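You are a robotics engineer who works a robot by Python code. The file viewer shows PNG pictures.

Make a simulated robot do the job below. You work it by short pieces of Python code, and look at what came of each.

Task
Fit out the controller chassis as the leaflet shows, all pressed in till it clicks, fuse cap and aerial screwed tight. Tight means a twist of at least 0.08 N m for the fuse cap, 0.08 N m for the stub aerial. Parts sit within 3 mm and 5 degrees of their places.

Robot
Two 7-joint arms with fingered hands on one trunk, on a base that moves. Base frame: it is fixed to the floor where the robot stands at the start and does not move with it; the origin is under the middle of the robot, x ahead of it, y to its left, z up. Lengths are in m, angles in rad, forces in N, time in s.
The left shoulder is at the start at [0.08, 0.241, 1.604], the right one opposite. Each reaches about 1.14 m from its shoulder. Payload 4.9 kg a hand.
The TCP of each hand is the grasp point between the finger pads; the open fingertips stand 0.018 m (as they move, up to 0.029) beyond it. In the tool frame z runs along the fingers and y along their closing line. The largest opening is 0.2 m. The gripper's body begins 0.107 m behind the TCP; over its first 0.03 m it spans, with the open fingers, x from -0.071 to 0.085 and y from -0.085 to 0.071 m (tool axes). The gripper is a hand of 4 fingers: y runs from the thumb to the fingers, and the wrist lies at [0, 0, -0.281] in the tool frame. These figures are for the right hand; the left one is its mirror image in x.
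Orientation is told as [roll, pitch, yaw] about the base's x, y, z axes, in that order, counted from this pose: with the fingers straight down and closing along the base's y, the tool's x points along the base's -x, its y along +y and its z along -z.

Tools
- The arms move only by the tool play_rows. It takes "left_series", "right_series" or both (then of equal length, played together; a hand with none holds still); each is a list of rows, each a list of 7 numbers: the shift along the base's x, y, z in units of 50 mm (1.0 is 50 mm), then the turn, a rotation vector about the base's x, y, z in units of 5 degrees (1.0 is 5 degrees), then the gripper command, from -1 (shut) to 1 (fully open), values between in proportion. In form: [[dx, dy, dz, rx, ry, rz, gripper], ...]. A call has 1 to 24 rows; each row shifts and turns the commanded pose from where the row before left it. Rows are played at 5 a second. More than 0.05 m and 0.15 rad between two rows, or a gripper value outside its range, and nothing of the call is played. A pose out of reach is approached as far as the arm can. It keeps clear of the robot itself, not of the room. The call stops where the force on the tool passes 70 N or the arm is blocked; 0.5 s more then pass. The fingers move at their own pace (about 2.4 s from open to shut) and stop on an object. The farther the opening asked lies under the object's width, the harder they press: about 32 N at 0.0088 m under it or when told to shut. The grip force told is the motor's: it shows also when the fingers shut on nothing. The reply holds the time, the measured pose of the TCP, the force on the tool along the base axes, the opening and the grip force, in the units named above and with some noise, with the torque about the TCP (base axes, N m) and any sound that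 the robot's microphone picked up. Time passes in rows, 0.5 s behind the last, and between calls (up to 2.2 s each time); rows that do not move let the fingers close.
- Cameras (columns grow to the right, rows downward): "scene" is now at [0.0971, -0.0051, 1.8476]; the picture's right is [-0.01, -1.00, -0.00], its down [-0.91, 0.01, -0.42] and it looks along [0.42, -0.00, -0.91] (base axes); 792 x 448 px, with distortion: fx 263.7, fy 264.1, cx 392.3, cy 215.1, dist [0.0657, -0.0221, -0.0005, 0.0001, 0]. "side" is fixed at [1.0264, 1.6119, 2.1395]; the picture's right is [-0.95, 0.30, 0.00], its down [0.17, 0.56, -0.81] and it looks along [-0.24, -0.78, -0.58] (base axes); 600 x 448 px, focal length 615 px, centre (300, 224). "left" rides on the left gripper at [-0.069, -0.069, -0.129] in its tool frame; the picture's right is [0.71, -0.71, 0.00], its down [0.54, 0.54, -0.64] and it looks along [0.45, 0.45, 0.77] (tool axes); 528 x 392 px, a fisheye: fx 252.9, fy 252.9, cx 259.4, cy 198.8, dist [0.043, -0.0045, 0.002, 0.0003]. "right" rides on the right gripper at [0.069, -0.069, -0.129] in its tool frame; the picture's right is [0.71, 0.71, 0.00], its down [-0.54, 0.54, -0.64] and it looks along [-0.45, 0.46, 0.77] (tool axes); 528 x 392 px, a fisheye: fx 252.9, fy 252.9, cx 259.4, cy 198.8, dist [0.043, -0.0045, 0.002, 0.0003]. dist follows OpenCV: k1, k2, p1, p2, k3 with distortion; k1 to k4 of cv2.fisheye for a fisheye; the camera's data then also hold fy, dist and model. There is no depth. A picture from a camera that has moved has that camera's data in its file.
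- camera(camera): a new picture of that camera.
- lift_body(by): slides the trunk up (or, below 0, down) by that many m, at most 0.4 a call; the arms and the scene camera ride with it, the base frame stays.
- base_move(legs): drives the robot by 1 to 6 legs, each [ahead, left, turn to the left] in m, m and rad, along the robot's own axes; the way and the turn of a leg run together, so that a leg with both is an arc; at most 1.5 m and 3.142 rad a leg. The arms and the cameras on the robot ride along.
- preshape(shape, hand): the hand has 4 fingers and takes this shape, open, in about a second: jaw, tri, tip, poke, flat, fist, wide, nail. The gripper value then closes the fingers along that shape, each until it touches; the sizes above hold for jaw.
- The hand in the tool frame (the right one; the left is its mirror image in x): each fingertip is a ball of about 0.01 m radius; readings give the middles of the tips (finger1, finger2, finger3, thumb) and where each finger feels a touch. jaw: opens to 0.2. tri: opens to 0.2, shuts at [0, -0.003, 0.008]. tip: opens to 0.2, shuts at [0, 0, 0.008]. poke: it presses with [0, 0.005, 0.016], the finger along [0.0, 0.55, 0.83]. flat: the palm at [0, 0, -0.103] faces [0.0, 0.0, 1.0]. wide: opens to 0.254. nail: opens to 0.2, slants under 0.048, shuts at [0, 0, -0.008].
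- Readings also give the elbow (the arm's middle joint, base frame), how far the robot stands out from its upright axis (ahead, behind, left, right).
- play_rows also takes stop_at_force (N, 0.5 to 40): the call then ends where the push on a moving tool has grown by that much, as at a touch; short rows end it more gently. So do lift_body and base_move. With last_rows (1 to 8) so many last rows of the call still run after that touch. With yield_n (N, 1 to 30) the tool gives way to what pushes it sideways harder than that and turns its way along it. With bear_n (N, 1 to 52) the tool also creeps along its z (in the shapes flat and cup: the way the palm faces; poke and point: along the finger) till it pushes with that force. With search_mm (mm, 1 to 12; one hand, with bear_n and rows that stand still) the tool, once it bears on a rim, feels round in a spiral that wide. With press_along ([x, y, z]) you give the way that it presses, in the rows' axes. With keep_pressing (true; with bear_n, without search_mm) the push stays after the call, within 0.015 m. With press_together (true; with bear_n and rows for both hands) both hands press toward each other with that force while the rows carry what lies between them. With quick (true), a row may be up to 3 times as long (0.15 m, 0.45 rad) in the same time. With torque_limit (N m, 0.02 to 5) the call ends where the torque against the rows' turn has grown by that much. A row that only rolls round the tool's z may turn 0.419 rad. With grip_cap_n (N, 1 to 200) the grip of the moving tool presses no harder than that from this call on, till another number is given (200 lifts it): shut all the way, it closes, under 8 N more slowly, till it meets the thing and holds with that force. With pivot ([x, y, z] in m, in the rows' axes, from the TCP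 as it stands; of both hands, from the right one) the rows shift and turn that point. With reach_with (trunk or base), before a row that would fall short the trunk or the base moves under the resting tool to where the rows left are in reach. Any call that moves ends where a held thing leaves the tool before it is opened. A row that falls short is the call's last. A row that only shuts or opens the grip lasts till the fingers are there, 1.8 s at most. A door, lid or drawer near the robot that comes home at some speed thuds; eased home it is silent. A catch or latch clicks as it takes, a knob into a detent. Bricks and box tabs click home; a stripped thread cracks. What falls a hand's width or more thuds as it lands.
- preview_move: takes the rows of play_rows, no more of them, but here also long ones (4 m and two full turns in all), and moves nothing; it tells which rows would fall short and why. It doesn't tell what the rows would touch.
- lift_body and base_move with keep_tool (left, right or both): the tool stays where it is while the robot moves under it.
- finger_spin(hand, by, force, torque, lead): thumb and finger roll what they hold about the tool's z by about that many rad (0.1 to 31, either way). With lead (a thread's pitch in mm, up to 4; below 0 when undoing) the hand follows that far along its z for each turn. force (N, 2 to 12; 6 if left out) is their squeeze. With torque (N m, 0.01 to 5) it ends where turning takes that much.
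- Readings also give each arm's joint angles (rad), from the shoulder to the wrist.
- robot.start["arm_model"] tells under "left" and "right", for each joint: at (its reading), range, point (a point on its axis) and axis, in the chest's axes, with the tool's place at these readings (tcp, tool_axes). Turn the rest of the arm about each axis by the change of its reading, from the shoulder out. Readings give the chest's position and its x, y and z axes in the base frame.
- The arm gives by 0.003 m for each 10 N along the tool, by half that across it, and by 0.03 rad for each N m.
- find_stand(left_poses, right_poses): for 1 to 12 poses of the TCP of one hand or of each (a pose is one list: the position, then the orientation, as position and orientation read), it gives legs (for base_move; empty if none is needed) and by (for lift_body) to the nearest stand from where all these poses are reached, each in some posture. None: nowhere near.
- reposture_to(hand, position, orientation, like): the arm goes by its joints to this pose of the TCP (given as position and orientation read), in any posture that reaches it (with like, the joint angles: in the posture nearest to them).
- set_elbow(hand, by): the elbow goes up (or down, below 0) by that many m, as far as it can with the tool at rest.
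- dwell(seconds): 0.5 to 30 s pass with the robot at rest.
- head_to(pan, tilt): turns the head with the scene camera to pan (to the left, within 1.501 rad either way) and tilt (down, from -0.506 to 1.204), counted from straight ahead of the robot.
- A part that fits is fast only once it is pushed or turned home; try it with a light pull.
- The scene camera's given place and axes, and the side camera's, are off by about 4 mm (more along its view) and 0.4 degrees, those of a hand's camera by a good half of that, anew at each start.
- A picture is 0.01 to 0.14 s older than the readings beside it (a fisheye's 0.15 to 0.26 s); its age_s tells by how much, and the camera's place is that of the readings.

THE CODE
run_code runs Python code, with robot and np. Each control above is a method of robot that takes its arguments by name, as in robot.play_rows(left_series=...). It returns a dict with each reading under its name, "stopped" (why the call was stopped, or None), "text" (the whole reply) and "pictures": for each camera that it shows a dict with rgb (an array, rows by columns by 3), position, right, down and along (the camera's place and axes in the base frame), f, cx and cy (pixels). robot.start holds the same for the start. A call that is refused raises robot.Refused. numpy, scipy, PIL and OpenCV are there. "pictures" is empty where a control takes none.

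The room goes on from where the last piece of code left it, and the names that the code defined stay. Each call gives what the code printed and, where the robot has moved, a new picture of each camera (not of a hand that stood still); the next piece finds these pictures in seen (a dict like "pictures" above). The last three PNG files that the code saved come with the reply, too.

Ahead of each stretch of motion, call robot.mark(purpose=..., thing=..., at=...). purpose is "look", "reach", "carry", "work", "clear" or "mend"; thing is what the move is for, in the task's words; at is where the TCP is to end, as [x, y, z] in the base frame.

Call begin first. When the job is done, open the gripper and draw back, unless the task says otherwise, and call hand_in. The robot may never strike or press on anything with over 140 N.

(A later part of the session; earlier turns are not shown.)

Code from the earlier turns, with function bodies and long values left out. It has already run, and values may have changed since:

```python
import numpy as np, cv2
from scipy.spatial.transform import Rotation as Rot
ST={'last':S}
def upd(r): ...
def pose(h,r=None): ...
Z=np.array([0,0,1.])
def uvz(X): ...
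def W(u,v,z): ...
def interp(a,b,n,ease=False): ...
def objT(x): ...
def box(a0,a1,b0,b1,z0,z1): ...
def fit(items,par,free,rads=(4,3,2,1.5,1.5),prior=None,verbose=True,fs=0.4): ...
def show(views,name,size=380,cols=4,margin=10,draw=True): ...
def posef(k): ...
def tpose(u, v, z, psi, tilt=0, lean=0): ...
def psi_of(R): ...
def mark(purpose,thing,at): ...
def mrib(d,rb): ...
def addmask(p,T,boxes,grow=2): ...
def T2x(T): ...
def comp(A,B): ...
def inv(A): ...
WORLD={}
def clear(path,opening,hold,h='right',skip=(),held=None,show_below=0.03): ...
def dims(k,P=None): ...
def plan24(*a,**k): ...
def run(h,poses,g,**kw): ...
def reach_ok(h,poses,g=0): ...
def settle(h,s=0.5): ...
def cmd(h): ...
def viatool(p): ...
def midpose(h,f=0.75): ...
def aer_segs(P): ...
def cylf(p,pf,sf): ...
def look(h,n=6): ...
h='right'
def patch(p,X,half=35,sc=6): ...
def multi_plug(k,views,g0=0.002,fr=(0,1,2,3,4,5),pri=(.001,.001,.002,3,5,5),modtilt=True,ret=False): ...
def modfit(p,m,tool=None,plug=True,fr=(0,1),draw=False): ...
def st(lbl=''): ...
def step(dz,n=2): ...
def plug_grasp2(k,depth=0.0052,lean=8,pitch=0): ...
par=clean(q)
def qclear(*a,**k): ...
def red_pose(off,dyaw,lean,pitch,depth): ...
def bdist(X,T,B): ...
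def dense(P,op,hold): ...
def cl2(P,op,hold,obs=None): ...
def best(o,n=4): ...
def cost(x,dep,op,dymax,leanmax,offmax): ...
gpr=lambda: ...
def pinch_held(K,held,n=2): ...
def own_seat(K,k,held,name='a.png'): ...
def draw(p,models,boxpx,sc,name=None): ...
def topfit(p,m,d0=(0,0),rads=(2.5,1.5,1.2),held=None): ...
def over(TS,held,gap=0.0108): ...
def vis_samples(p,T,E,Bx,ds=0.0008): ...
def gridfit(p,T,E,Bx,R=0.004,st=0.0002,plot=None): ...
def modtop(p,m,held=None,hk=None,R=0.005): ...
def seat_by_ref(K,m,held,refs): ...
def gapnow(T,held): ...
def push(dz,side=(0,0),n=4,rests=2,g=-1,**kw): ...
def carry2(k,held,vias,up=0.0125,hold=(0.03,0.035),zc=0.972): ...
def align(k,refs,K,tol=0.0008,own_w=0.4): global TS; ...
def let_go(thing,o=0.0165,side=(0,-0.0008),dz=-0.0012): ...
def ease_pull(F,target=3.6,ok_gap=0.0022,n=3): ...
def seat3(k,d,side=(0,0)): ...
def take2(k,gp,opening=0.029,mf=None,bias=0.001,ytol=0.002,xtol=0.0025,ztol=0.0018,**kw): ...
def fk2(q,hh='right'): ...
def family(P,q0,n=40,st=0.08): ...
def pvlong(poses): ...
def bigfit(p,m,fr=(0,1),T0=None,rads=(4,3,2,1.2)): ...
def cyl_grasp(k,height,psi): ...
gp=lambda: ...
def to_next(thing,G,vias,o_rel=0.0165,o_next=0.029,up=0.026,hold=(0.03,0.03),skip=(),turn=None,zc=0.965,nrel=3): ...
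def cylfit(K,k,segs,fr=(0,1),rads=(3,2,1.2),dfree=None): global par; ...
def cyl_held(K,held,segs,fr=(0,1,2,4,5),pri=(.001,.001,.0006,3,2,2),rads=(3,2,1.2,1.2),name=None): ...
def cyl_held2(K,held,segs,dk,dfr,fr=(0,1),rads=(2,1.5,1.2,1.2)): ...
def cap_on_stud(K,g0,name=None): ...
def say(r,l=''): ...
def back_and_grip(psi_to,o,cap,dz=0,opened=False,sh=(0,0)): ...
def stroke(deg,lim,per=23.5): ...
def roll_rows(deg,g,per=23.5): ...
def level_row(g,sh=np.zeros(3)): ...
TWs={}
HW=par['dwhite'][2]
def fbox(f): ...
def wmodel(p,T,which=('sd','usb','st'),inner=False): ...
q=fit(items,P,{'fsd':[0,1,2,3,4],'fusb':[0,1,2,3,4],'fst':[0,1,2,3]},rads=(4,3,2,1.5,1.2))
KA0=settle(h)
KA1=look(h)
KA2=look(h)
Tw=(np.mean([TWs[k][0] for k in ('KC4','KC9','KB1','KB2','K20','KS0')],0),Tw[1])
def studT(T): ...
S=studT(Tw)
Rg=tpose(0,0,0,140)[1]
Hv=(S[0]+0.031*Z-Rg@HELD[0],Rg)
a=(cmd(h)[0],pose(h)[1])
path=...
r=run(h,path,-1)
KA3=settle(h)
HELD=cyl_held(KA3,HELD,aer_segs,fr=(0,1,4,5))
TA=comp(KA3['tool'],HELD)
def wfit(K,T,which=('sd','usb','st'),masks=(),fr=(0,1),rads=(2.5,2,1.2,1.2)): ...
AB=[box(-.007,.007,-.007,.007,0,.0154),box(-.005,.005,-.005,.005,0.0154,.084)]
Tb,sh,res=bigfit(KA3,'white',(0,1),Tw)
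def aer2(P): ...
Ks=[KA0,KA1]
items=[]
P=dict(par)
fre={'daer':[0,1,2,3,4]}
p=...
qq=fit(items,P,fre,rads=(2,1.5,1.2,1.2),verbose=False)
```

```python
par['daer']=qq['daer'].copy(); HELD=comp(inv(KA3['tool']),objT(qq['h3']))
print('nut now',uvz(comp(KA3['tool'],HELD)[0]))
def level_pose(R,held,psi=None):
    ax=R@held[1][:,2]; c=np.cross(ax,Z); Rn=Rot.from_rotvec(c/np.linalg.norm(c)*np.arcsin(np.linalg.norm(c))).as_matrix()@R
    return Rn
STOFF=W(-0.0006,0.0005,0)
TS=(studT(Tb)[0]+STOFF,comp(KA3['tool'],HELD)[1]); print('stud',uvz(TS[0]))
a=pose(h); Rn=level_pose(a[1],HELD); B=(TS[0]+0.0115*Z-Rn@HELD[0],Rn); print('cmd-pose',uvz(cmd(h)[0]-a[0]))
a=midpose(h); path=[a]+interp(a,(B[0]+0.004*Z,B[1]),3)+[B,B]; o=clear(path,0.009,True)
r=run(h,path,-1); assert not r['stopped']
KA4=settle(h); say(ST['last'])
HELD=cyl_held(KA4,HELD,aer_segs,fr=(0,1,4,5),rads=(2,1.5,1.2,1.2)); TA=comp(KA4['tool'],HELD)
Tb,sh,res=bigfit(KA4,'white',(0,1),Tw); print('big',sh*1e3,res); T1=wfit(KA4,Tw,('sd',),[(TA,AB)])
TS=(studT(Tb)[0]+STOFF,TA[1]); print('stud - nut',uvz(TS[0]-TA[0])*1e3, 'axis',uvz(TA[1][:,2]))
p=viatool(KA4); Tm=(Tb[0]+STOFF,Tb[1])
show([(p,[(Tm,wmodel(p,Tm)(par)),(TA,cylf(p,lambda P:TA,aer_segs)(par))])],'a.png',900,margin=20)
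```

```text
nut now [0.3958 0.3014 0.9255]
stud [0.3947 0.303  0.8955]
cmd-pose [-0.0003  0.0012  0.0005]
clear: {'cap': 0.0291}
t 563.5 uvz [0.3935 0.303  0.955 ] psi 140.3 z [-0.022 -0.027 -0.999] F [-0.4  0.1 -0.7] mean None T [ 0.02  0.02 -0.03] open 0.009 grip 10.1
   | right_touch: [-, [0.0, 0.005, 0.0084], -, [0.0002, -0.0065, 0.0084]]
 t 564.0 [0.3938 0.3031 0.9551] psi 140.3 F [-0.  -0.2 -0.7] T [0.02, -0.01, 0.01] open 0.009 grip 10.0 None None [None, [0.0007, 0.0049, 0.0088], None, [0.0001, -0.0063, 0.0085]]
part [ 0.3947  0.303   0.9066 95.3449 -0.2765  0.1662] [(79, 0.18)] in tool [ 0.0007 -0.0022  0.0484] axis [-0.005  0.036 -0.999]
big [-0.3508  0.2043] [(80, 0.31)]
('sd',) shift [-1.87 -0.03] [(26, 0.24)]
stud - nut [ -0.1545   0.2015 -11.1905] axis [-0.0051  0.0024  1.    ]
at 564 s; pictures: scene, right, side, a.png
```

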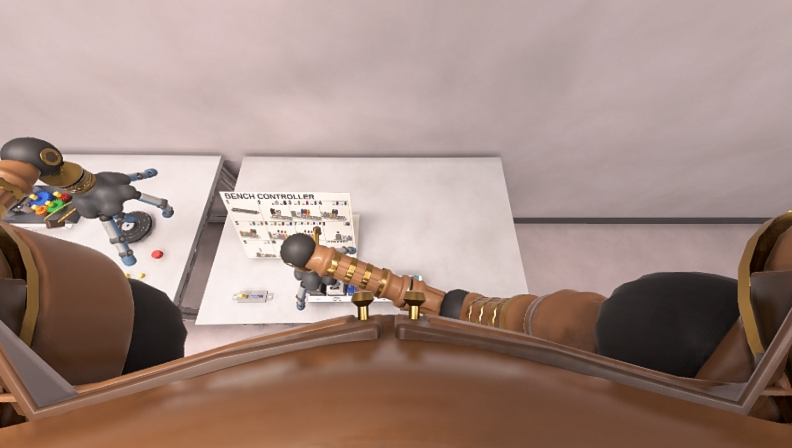

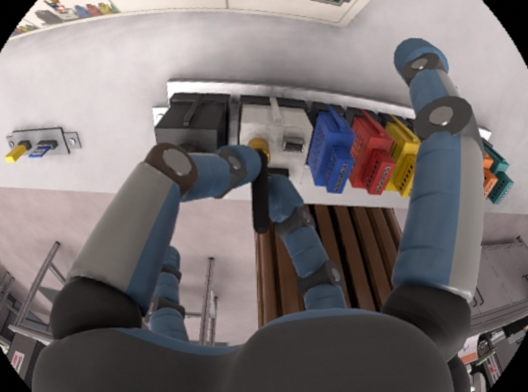

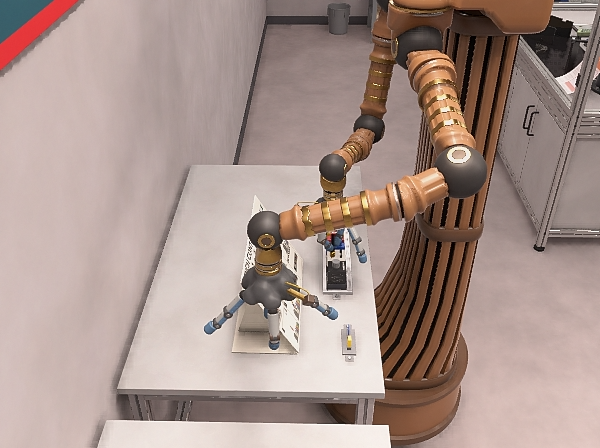

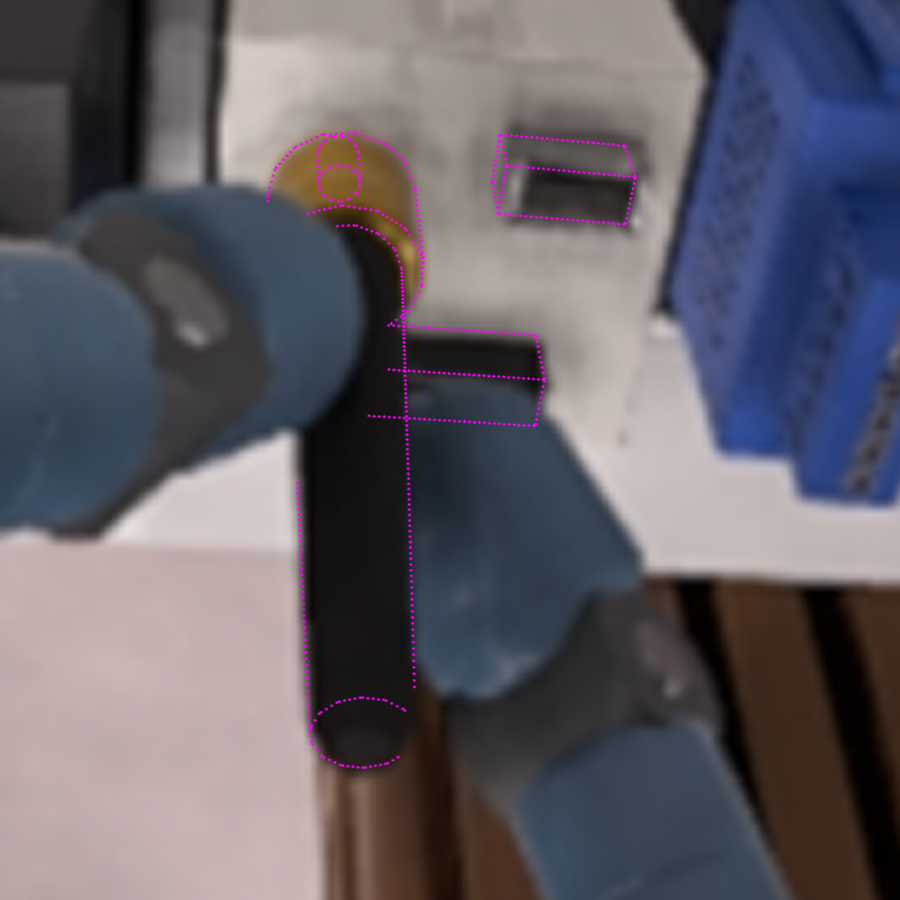

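```python
mark('carry','stub aerial',pose(h)[0]-0.008*Z)
F,r=push(-0.0085,side=(-0.0003,0.0001),n=5,rests=2,stop_at_force=3.0)
```

```text
t 565.0 cmd z 0.9549 meas [0.3936 0.3022 0.9546] gap 10.7 F [ 0.2 -0.2 -0.3] T [0.0, 0.0, -0.01] None stopped in row 2 (right hand): the force on the tool changed by as much as was asked; the commanded pose now lies on the row's line, as far along as the tool got [None, [-0.0007, 0.005, 0.0077], None, [-0.0005, -0.0072, 0.008]]
at 565 s; pictures: scene, side
```

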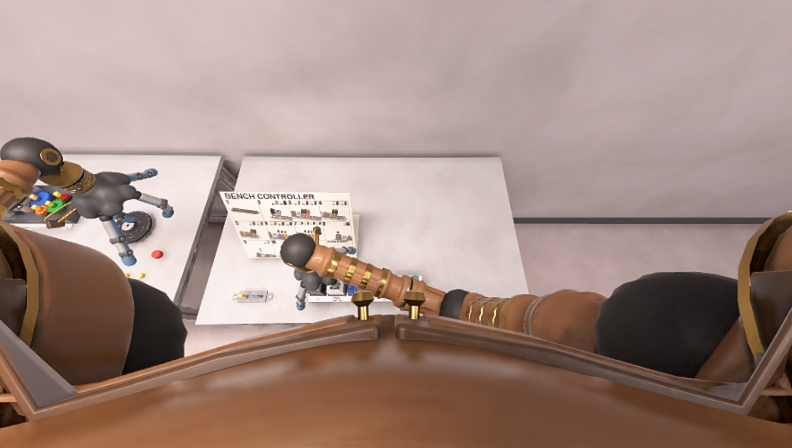

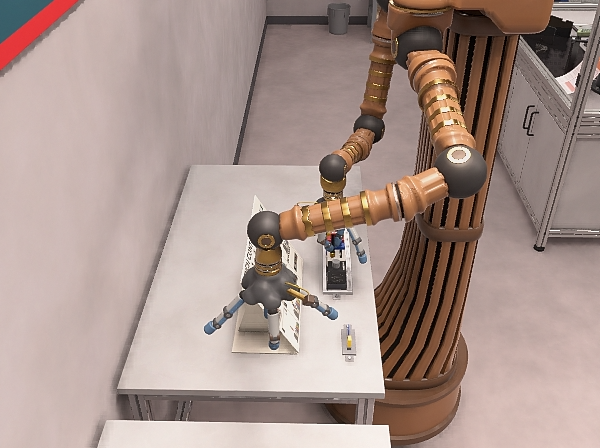

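```python
F,r=push(-0.0052,side=(-0.0001,0.0003),n=3,rests=2)
if F[2]<1.2:
    F,r=push(-0.002,n=1,rests=2)
```

```text
t 566.1 cmd z 0.9497 meas [0.3924 0.3044 0.9523] gap 8.4 F [-0.1 -0.   6.8] T [-0.06, 0.0, 0.02] None None [None, [0.0004, 0.0063, 0.0078], None, [0.0001, -0.0067, 0.0073]]
at 566 s; pictures: scene, side
```

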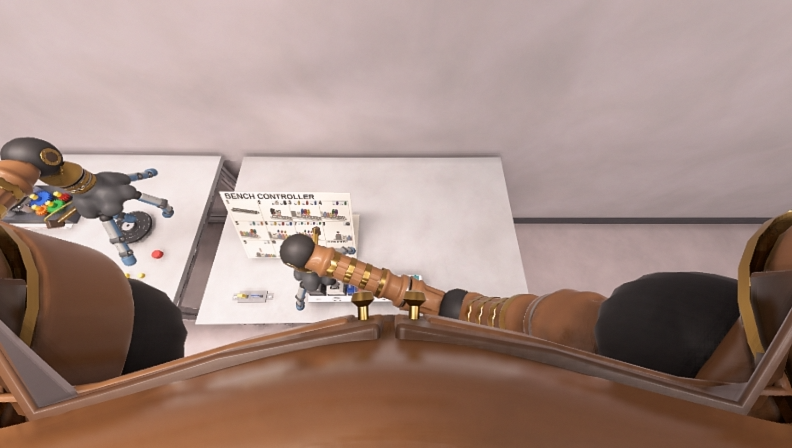

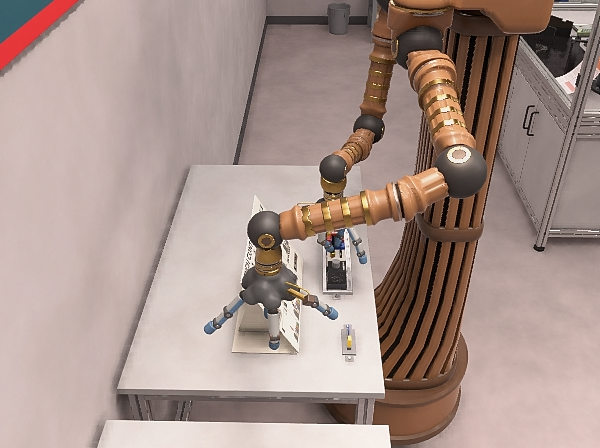

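```python
def aer_check(K,name='a.png',fr=(0,1,4,5)):
    global HELD,TS,TA,Tb
    HELD=cyl_held(K,HELD,aer_segs,fr=fr,rads=(2,1.5,1.2,1.2)); TA=comp(K['tool'],HELD)
    Tb,sh,res=bigfit(K,'white',(0,1),Tw); print('big',sh*1e3,res)
    TS=(studT(Tb)[0]+STOFF,TA[1]); print('stud - nut',uvz(TS[0]-TA[0])*1e3, 'axis',uvz(TA[1][:,2]))
    p=viatool(K); Tm=(Tb[0]+STOFF,Tb[1])
    if name: show([(p,[(Tm,wmodel(p,Tm)(par)),(TA,cylf(p,lambda P:TA,aer_segs)(par))])],name,900,margin=20)
KA5=look(h,8); aer_check(KA5); print(ST['last']['text'])
```

```text
part [ 0.3933  0.3043  0.9038 95.3449 -0.286   1.1978] [(67, 0.59)] in tool [ 0.0007 -0.0022  0.0484] axis [-0.018  0.024 -1.   ]
big [-0.3015 -0.0436] [(85, 0.44)]
stud - nut [ 1.307  -1.321  -8.3905] axis [-0.0069  0.0203  0.9998]
time_s: 566.1
left_position: [0.785, 0.6007, 1.1013]
left_orientation: [0.003, -0.008, 2.987]
left_contact_force: [0.0, 1.0, 0.2]
left_mean force: [0.22, 0.16, 0.21]
left_torque: [0.03, 0.01, -0.03]
left_opening: 0.0744
left_finger_force: 0.0
left_shape: tip
left_fingertips: [[-0.1456, 0.0001, -0.0126], [0.0007, 0.0466, 0.008], [0.1445, 0.0002, -0.0118], [-0.0004, -0.0468, 0.008]]
left_joint angles: [1.752, 1.346, -1.838, 1.649, 1.318, -1.333, -1.45]
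left_elbow: [0.3911, 0.6665, 1.4951]
right_position: [0.4693, 0.1625, 0.9523]
right_orientation: [0.035, 0.0, 2.122]
right_contact_force: [-0.6, 0.1, 5.6]
right_mean force: [-0.09, 0.02, 6.76]
right_torque: [-0.06, 0.0, 0.02]
right_opening: 0.0091
right_finger_force: 10.1
right_shape: tip
right_fingertips: [[0.1158, -0.0002, 0.0055], [0.0001, 0.013, 0.007], [-0.1157, 0.0007, 0.0067], [0.0008, -0.0132, 0.0065]]
right_touch: [-, [0.0004, 0.0063, 0.0078], -, [0.0001, -0.0067, 0.0073]]
right_joint angles: [-0.668, 0.141, -0.555, 1.716, 0.091, -1.862, -2.766]
right_elbow: [0.2257, -0.1608, 1.1653]
right joints allow a turn about the tool's z of: [5.76, -0.175]
trunk travel left (down, up): [-0.623, 0.217]
robot x, y, heading: [0.1441, 0.036, -0.315]
stands out: [0.595, 0.3, 0.832, 0.345]
chest position: [0.1443, 0.0434, 1.6061]
chest axes: [[0.9504, -0.3111, -0.0016], [0.3111, 0.9504, -0.0034], [0.0026, 0.0027, 1.0]]
head pan, tilt: [-0.01, 1.138]
at 566 s; pictures: a.png
```

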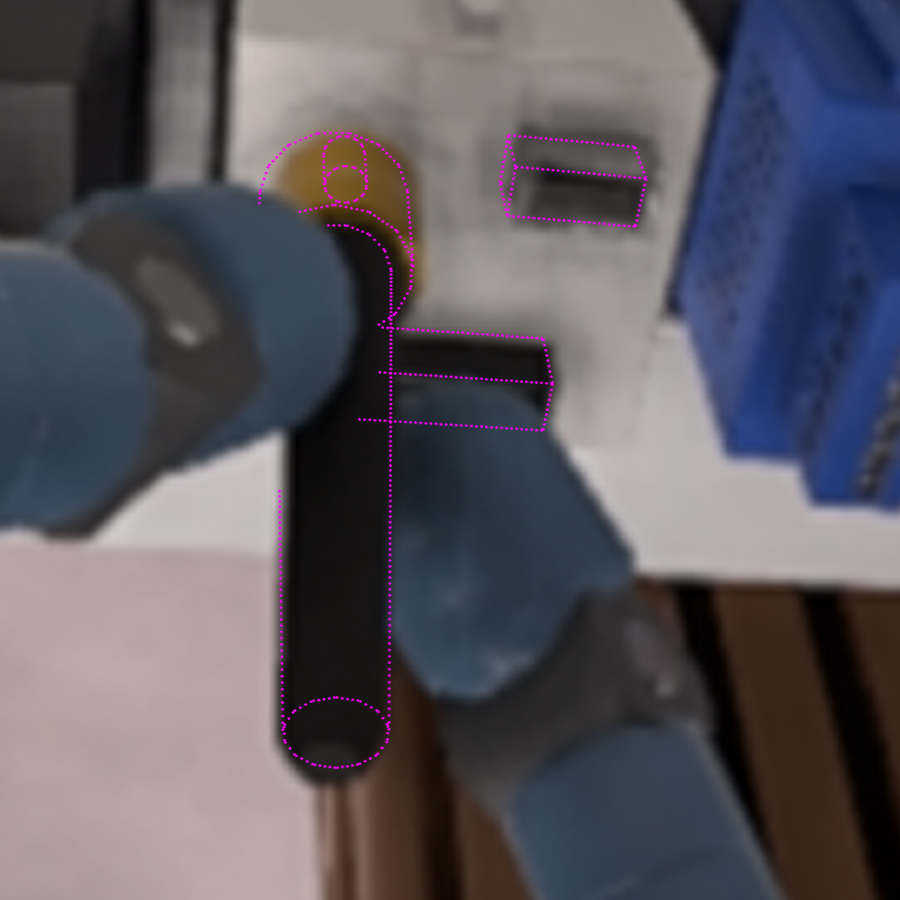

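```python
def aer_check(K,name='a.png',fr=(0,1,4,5),rads=(3.5,3,2,1.5,1.2,1.2),z=None):
    global HELD,TS,TA,Tb
    p=viatool(K); x0=T2x(comp(K['tool'],HELD))
    if z is not None: x0[2]=z
    pf=lambda P:objT(P['h']); qq=fit([(p,pf,cylf(p,pf,aer_segs))],dict(par,h=x0),{'h':list(fr)},rads=rads,verbose=False)
    TA=pf(qq); HELD=comp(inv(K['tool']),TA); print('part',qq['h'].round(4),qq['_res'],'in tool',HELD[0].round(4),HELD[1][:,2].round(3))
    Tb,sh,res=bigfit(K,'white',(0,1),Tw); print('big',sh*1e3,res)
    TS=(studT(Tb)[0]+STOFF,TA[1]); print('stud - nut',uvz(TS[0]-TA[0])*1e3, 'axis',uvz(TA[1][:,2]))
    Tm=(Tb[0]+STOFF,Tb[1])
    if name: show([(p,[(Tm,wmodel(p,Tm)(par)),(TA,cylf(p,lambda P:TA,aer_segs)(par))])],name,900,margin=20)
aer_check(KA5)
```

```text
part [ 0.3937  0.3027  0.9038 95.3449 -0.8315  2.6817] [(77, 0.21)] in tool [ 0.0021 -0.0012  0.0484] [-0.043  0.012 -0.999]
big [-0.3015 -0.0436] [(85, 0.44)]
stud - nut [ 0.9017  0.3119 -8.3905] axis [-0.0188  0.0452  0.9988]
at 566 s; pictures: a.png
```

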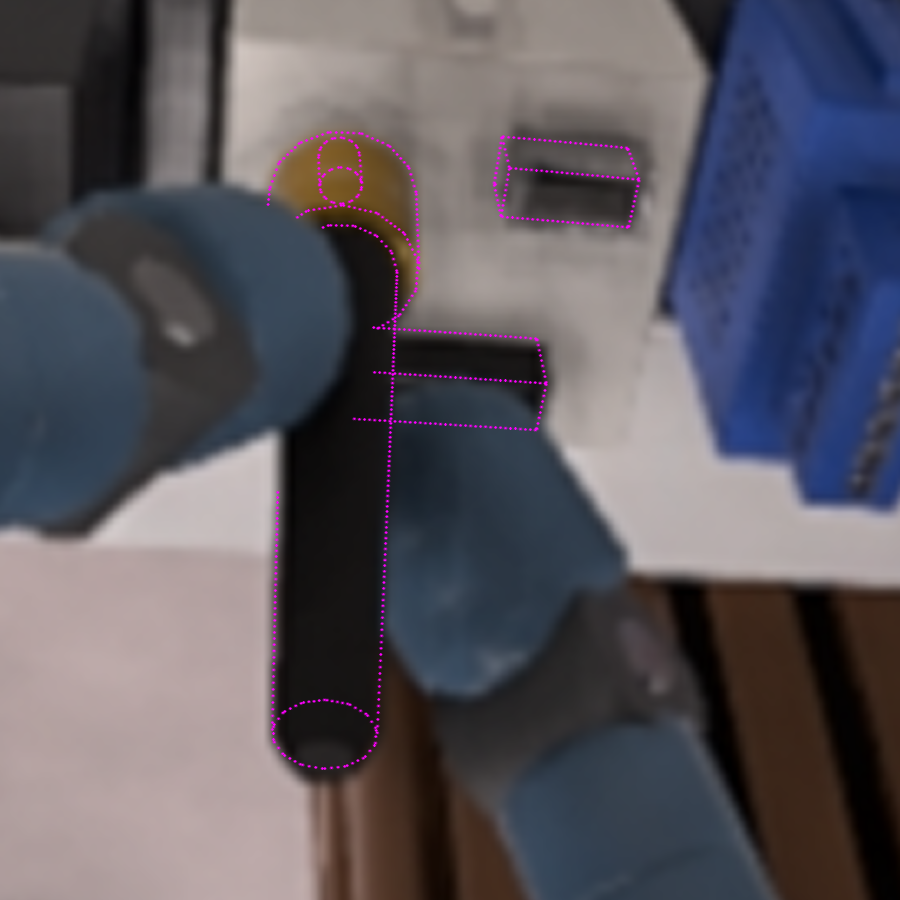

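```python
F,r=push(0.0011,side=(0.0013,-0.0013),n=2,rests=2)
KA6=look(h,8); aer_check(KA6)
```

```text
t 567.0 cmd z 0.9512 meas [0.3955 0.3035 0.9546] gap 10.7 F [-0.9 -0.1  5.2] T [-0.03, 0.04, 0.0] None None [None, [-0.0002, 0.0052, 0.0085], None, [-0.0003, -0.0074, 0.0069]]
part [ 0.3944  0.3028  0.9061 95.3449  1.4453  1.0871] [(74, 0.18)] in tool [-0.0004 -0.0005  0.0485] [ 0.004  0.004 -1.   ]
big [-0.716  -0.4424] [(66, 0.26)]
stud - nut [ -0.2167  -0.2179 -10.6905] axis [0.0233 0.0212 0.9995]
at 567 s; pictures: scene, side, a.png
```

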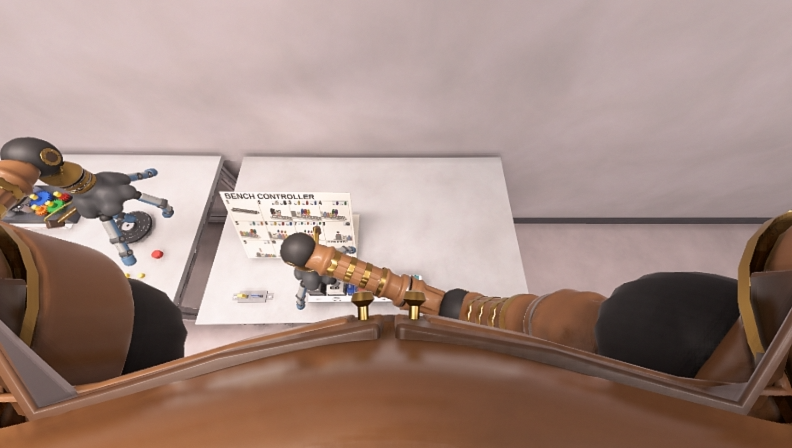

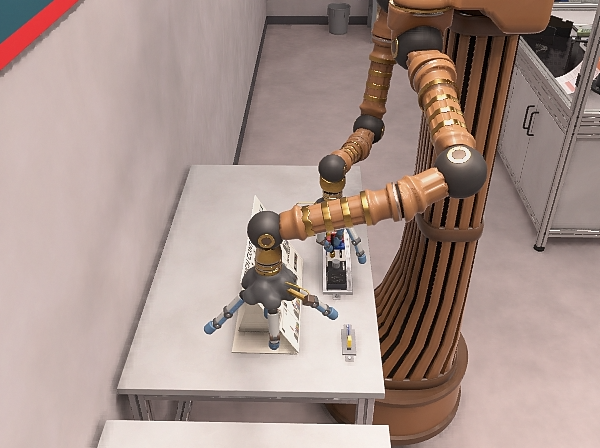

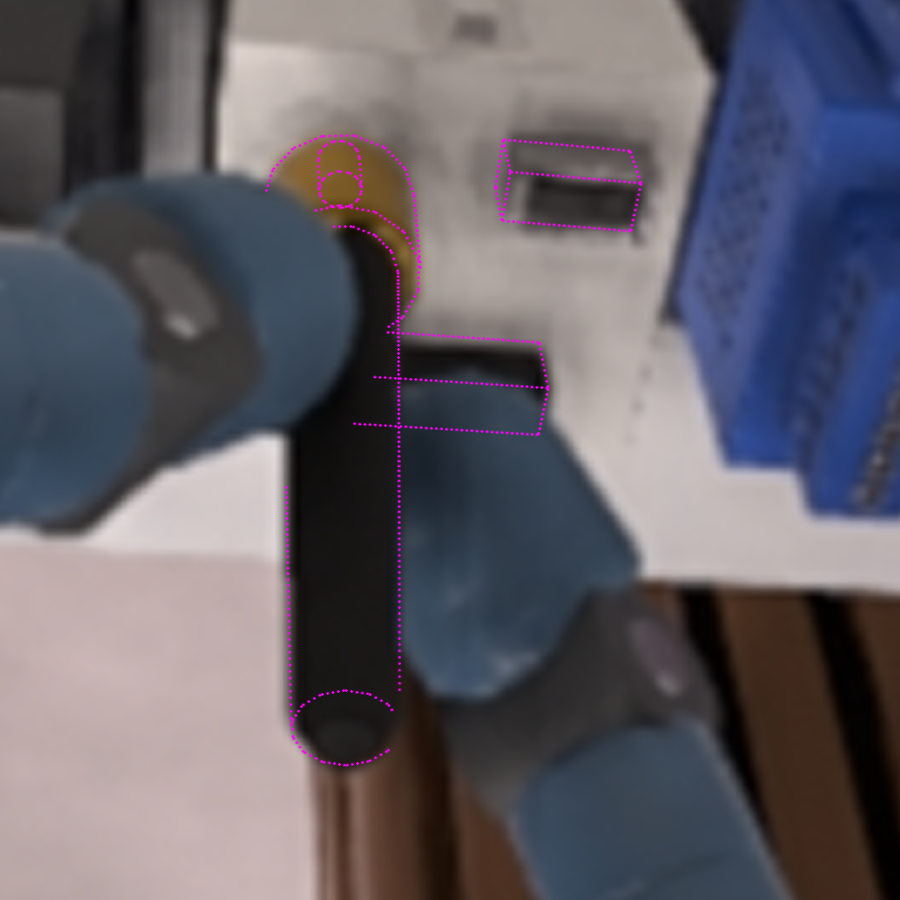

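```python
sw=[tpose(0.3947,0.303,0.9435,ps) for ps in range(140,-181,-20)]
o=clear(sw,0.009,True); o=clear(sw,0.022,False)
mark('work','stub aerial',W(0.3947,0.303,0.945))
rows=[level_row(-1,W(-0.0007,-0.0008,0.0003))]+roll_rows(300,-1)+[[0,0,0,0,0,0,-1]]*2
print(robot.preview_move(right_series=rows)['text'][:200])
r=robot.play_rows(right_series=rows,torque_limit=0.08); upd(r); say(r,'turn'); print(r.get('right_mean force'),cmd(h)[0][2])
KA7=look(h,8); aer_check(KA7)
```

```text
clear: {'p_red': 0.0091, 'cap': 0.0188, 'p_yellow': 0.0209, 'black': 0.0218, 'white': 0.022, 'red': 0.0223, 'p_blue': 0.0258, 'leaflet': 0.0273}
clear: {'leaflet': 0.0106, 'cap': 0.0137, 'leafback': 0.0137, 'black': 0.0191, 'white': 0.022, 'p_yellow': 0.0281}
every row is in reach
right fingertips at the last pose, as now bent (base frame): [[0.586, 0.162, 0.945], [0.471, 0.147, 0.943], [0.354, 0.156, 0.945], [0.47, 0.172, 0.944]]
turn t 571.0 [0.3931 0.3006 0.9495] psi -159.4 F [-0.5  0.5 -0.9] T [0.0, -0.02, 0.01] open 0.0089 grip 10.0 None None [None, [0.0001, 0.0051, 0.008], None, [0.0004, -0.0061, 0.0085]]
[-0.41, -0.25, -1.76] 0.9510509444189065
part [  0.3934   0.3022   0.901  155.6919  -0.093   -0.1538] [(80, 0.14)] in tool [ 0.0011 -0.0014  0.0485] [-0.003  0.004 -1.   ]
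big [-0.0543 -1.6665] [(65, 0.26)]
stud - nut [ 1.4246 -0.8177 -5.5788] axis [ 0.0018 -0.0026  1.    ]
at 571 s; pictures: scene, right, side, a.png
```

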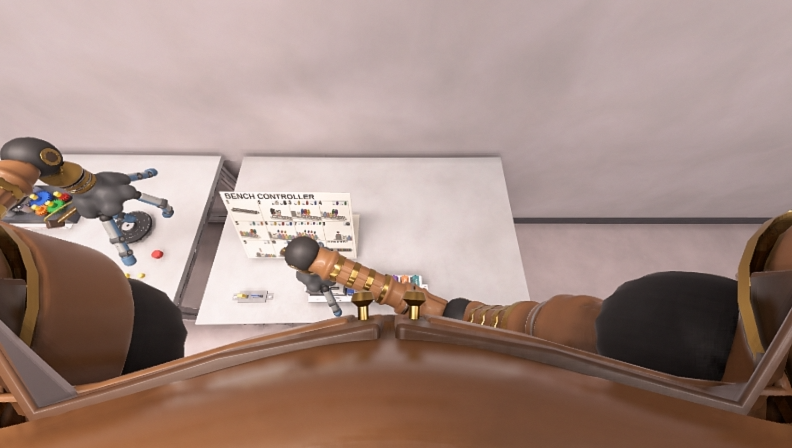

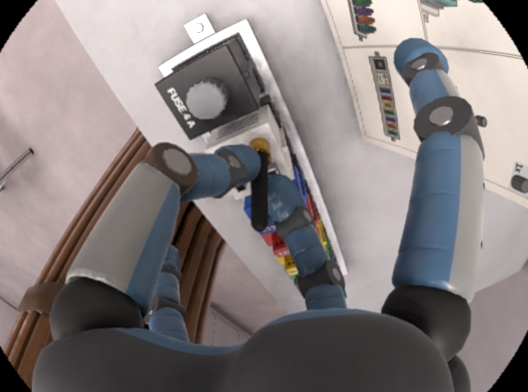

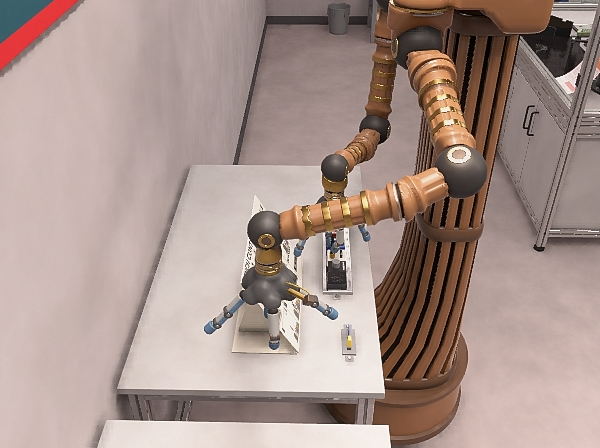

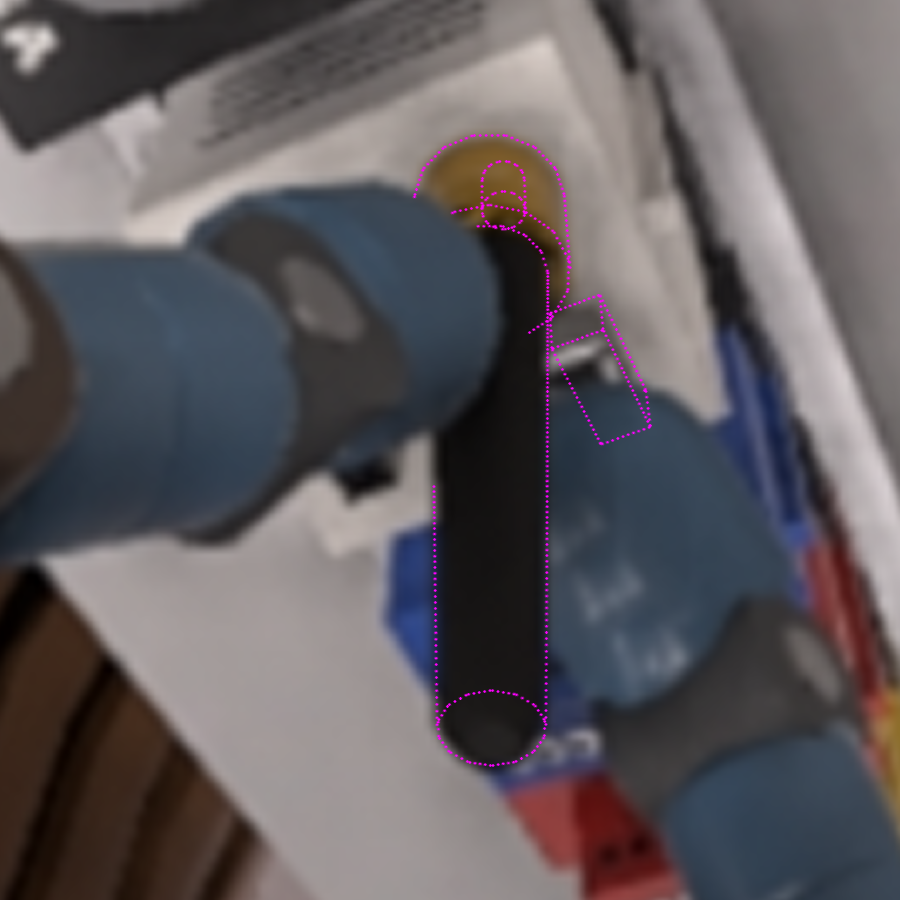

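```python
print('cmd',uvz(cmd(h)[0]))
def stroke2(deg,lim,dz,per=23.5):
    rows=roll_rows(deg,-1,per)
    for w in rows: w[2]=dz/len(rows)/0.05
    r=robot.play_rows(right_series=rows+[[0,0,0,0,0,0,-1]]*2,torque_limit=lim); upd(r); say(r,'turn'); print('   mean',r.get('right_mean force'),'cmd',uvz(cmd(h)[0])); return r
r=back_and_grip(145,0.022,12,dz=-0.0012); print(r['right_fingertips'], r.get('right_mean force'))
KA8=look(h,8); aer_check(KA8,z=0.9012)
```

```text
cmd [0.3942 0.3017 0.9511]
back t 577.2 [0.3946 0.3009 0.9502] psi 144.5 F [-1.1  1.5 -0.1] T [0.01, -0.01, 0.0] open 0.0071 grip 12.3 None None [None, [-0.0011, 0.0063, 0.0078], None, [-0.0021, -0.0064, 0.0081]]
[[0.1276, -0.0003, -0.0021], [-0.0001, 0.0122, 0.0081], [-0.1268, 0.0001, -0.0002], [0.0001, -0.0125, 0.0084]] [0.37, 0.64, -0.19]
part [ 0.3936  0.3018  0.9012 99.5308  1.9118  0.2001] [(69, 0.23)] in tool [-0.0012 -0.0001  0.049 ] [ 0.018 -0.029 -0.999]
big [-2.8339 -0.5291] [(64, 0.2)]
stud - nut [-1.5304  0.6727 -5.7454] axis [0.0323 0.009  0.9994]
at 577 s; pictures: scene, right, side, a.png
```

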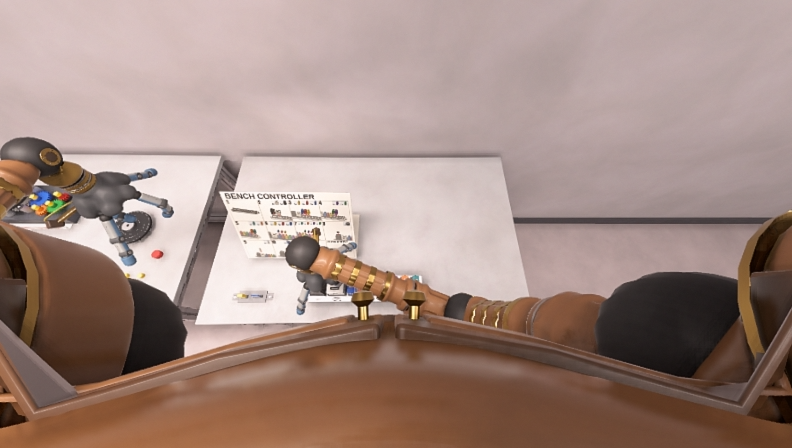

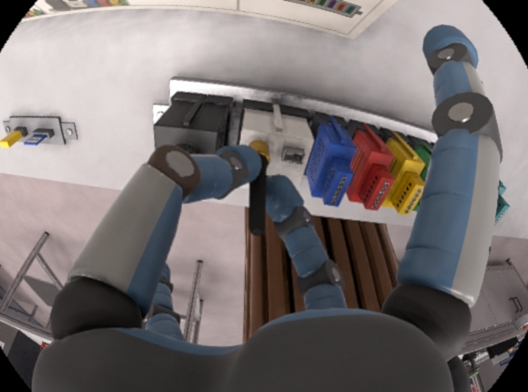

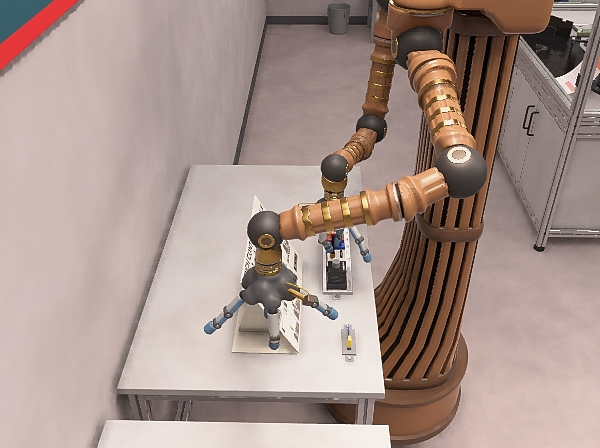

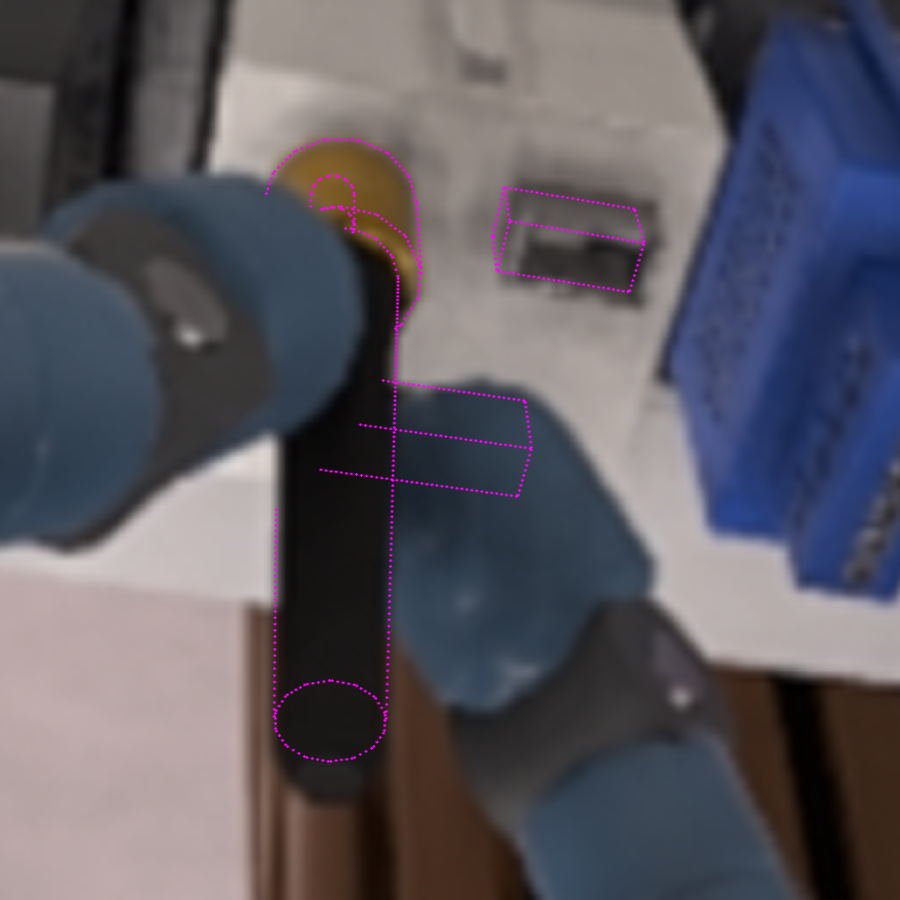

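```python
def stem_off(r=None,gain=1.0):
    r=r or ST['last']; t=r['right_touch']; f=np.array(r['right_fingertips']); R=pose(h,r)[1]
    x=(t[1][0]+t[3][0])/2*1.3; y=(t[1][1]+t[3][1]+f[1][1]+f[3][1])/4
    e=R@np.array([x,y,0])*gain; e[2]=0; return e
def stroke3(deg,lim,dz,per=23.5,piv=None):
    rows=roll_rows(deg,-1,per)
    for w in rows: w[2]=dz/len(rows)/0.05
    kw={} if piv is None else {'pivot':[float(x) for x in piv]}
    r=robot.play_rows(right_series=rows+[[0,0,0,0,0,0,-1]]*2,torque_limit=lim,**kw); upd(r); say(r,'turn'); print('   mean',r.get('right_mean force'),'cmd',uvz(cmd(h)[0])); return r
e=stem_off(gain=0.8); print(uvz(e)); CST=cmd(h)[0]+e; print('stem in cmd terms',uvz(CST))
r=stroke3(310,0.08,-0.002,piv=e)
```

```text
[-0.0013  0.001   0.    ]
stem in cmd terms [0.3933 0.302  0.9496]
turn t 580.7 [0.3952 0.3026 0.9484] psi -165.5 F [ 1.3 -0.5 -0.5] T [-0.04, 0.0, 0.02] open 0.0072 grip 12.5 None None [None, [-0.0007, 0.006, 0.0075], None, [-0.0012, -0.0062, 0.008]]
   mean [-1.07, -1.28, -0.18] cmd [0.3947 0.303  0.9494]
at 581 s; pictures: scene, right, side
```

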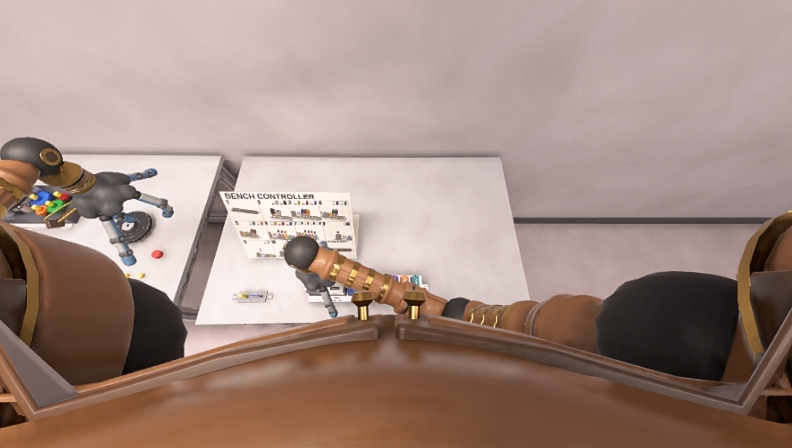

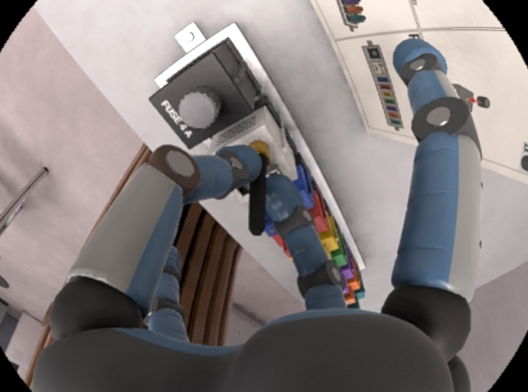

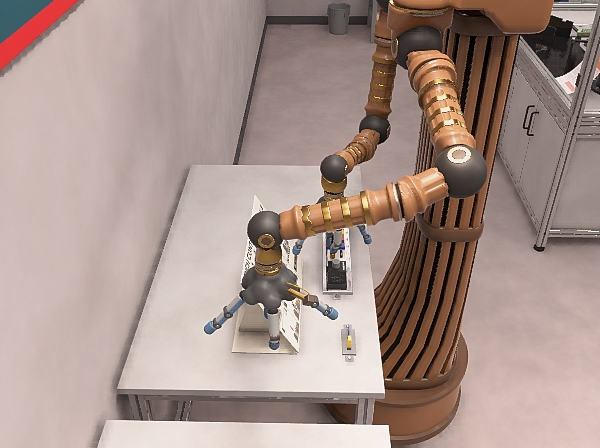

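```python
e=stem_off(); print(uvz(e),uvz(cmd(h)[0]))
s=uvz(e)[:2]*0.9+np.array([-0.0003,0.0001])
r=back_and_grip(145,0.022,12,dz=0,sh=tuple(s)); print(r['right_fingertips'], r.get('right_mean force'))
e=stem_off(gain=0.8); print('off',uvz(e)); assert np.linalg.norm(e)<0.0025
r=stroke3(310,0.08,-0.0018,piv=e)
```

```text
[-0.0012 -0.0003  0.    ] [0.3947 0.303  0.9494]
back t 587.2 [0.394  0.3013 0.9485] psi 144.9 F [-1.2 -1.9  0.5] T [-0.01, -0.02, 0.0] open 0.0085 grip 11.9 None None [None, [-0.0016, 0.0055, 0.0085], None, [-0.0003, -0.0057, 0.0089]]
[[0.1217, 0.0007, 0.0032], [-0.0011, 0.0129, 0.0082], [-0.1185, -0.0002, 0.0047], [-0.0004, -0.0126, 0.0069]] [-0.32, -0.92, -0.04]
off [-0.0008  0.0006  0.    ]
turn t 590.8 [0.3936 0.3027 0.9478] psi -165.3 F [ 2.4 -1.  -0.9] T [-0.05, -0.01, 0.01] open 0.0081 grip 12.2 None None [None, [-0.0023, 0.0059, 0.0081], None, [-0.0011, -0.0055, 0.0081]]
   mean [2.42, -1.97, 0.64] cmd [0.3938 0.3031 0.9472]
at 591 s; pictures: scene, side
```

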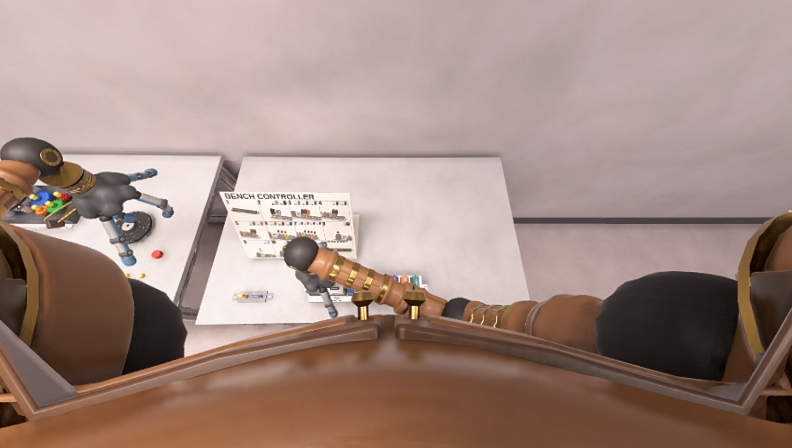

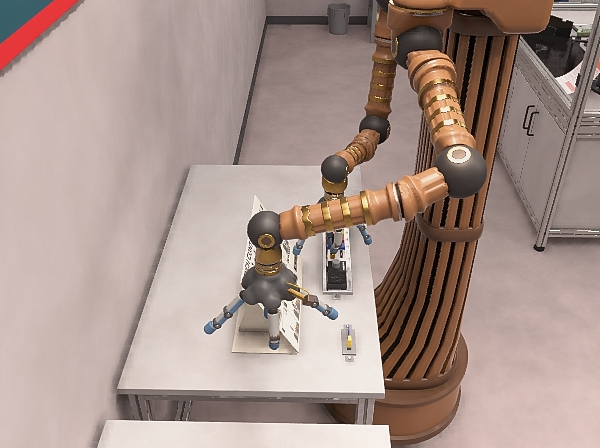

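```python
KA9=look(h,8); p=viatool(KA9); im,_=patch(p,W(0.3945,0.3025,0.91),45,9); im.save('b.png')
def aer_gap(K,z0=0.898,name='a.png'):
    p=viatool(K); Tb,sh,res=bigfit(K,'white',(0,1),Tw); S=studT(Tb)[0]+STOFF
    x0=np.array([*uvz(S)[:2],z0,0,0,0]); pf=lambda P:objT(P['h'])
    qq=fit([(p,pf,cylf(p,pf,aer_segs))],dict(par,h=x0),{'h':[0,1,2]},rads=(4,3,2,1.5,1.2),verbose=False)
    print('big',sh*1e3,'aerial-stud',(qq['h'][:3]-uvz(S))*1e3,qq['_res'])
    Tm=(Tb[0]+STOFF,Tb[1])
    if name: show([(p,[(Tm,wmodel(p,Tm)(par)),(pf(qq),cylf(p,pf,aer_segs)(qq))])],name,800,margin=20)
aer_gap(KA7,0.901,None); aer_gap(KA8,0.901,None); aer_gap(KA9)
```

```text
big [-0.0543 -1.6665] aerial-stud [-1.2814  0.7626  5.6227] [(77, 0.15)]
big [-2.8339 -0.5291] aerial-stud [ 3.1184 -0.1374  8.7217] [(76, 0.25)]
big [-3.0636 -1.3541] aerial-stud [1.547  2.7191 7.5611] [(69, 0.25)]
at 591 s; pictures: b.png, a.png
```

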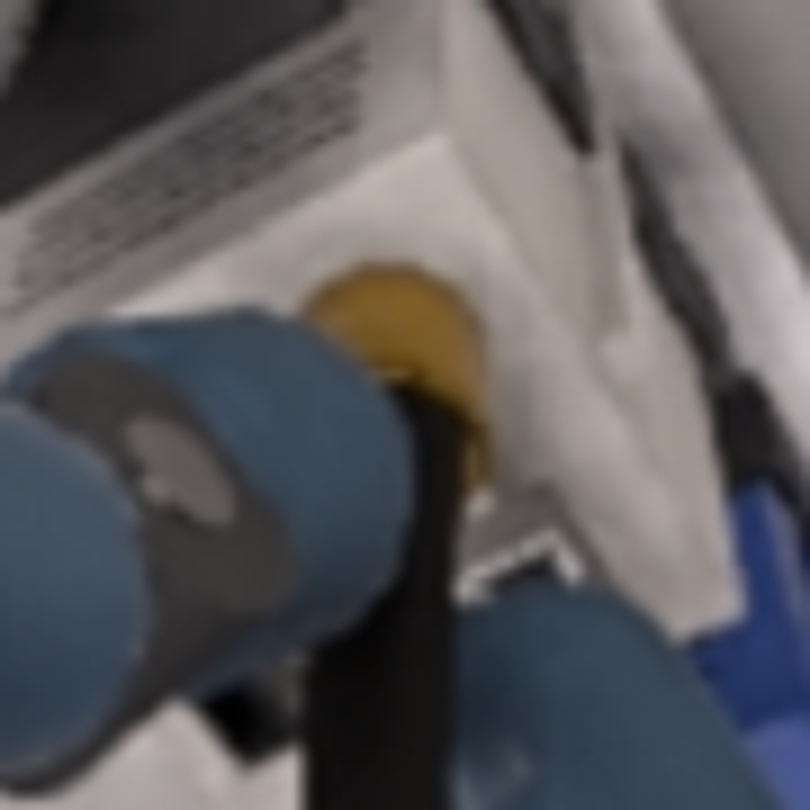

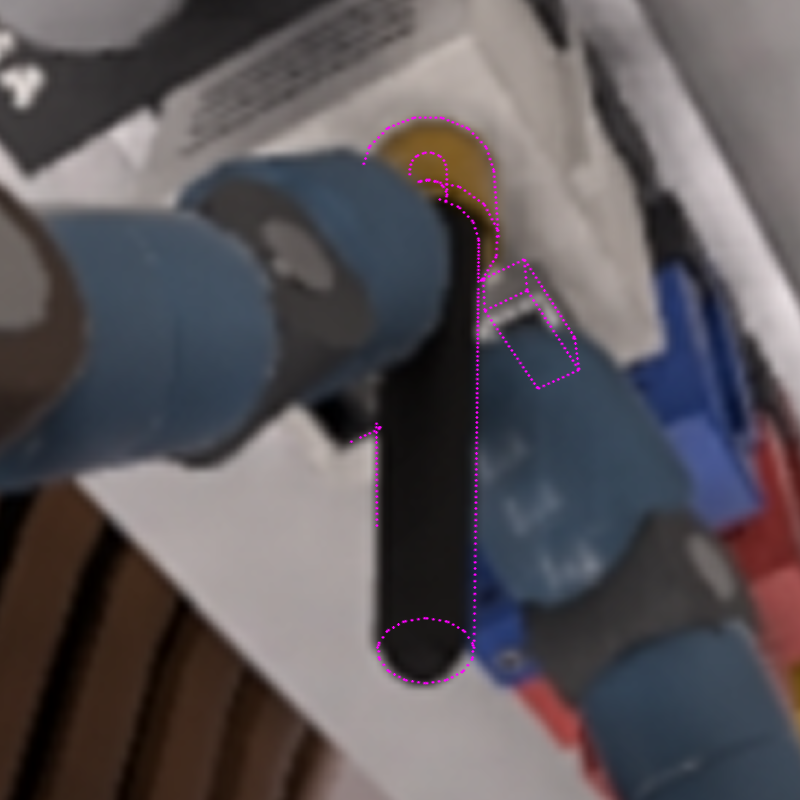

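```python
for nm in ('KA3','KA4','KA6','KA7','KA8','KA9'):
    K=globals()[nm]; o=[]
    for m in ('white','black'):
        T0=Tw if m=='white' else None
        try:
            _,sh,res=bigfit(K,m,(0,1),T0); o.append((m,(sh*1e3).round(1),res))
        except Exception as ex: o.append((m,str(ex)))
    print(nm,'psi %.0f'%psi_of(K['tool'][1]),uvz(K['tool'][1][:,2]).round(3),o)
p=viatool(KA9); Tb,_,_=bigfit(KA9,'white',(0,1),Tw); Tk,_,_=bigfit(KA9,'black',(0,1))
show([(p,[(Tb,mrib(dims('white'),par['drib'])),(Tk,mrib(dims('black'),par['drib']))])],'a.png',1000,margin=10)
p=viatool(KA8); Tb,_,_=bigfit(KA8,'white',(0,1),Tw); Tk,_,_=bigfit(KA8,'black',(0,1))
show([(p,[(Tb,mrib(dims('white'),par['drib'])),(Tk,mrib(dims('black'),par['drib']))])],'b.png',1000,margin=10)
```

```text
KA3 psi 140 [-0.006 -0.001 -1.   ] [('white', array([-0.2,  0. ]), [(78, 0.19)]), ('black', array([-0.9,  1.8]), [(44, 0.14)])]
KA4 psi 140 [-0.022 -0.027 -0.999] [('white', array([-0.4,  0.2]), [(80, 0.31)]), ('black', array([-0.9,  1.6]), [(36, 0.11)])]
KA6 psi 140 [-0.022 -0.027 -0.999] [('white', array([-0.7, -0.4]), [(66, 0.26)]), ('black', array([-1.4,  1.3]), [(30, 0.14)])]
KA7 psi -159 [-0.003 -0.002 -1.   ] [('white', array([-0.1, -1.7]), [(65, 0.26)]), ('black', array([-0.8, -0.4]), [(146, 0.17)])]
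KA8 psi 144 [-0.001  0.004 -1.   ] [('white', array([-2.8, -0.5]), [(64, 0.2)]), ('black', array([-1.8,  1.1]), [(41, 0.13)])]
KA9 psi -165 [-0.002 -0.004 -1.   ] [('white', array([-3.1, -1.4]), [(60, 0.2)]), ('black', array([-0.8, -0.2]), [(131, 0.31)])]
at 591 s; pictures: a.png, b.png
```

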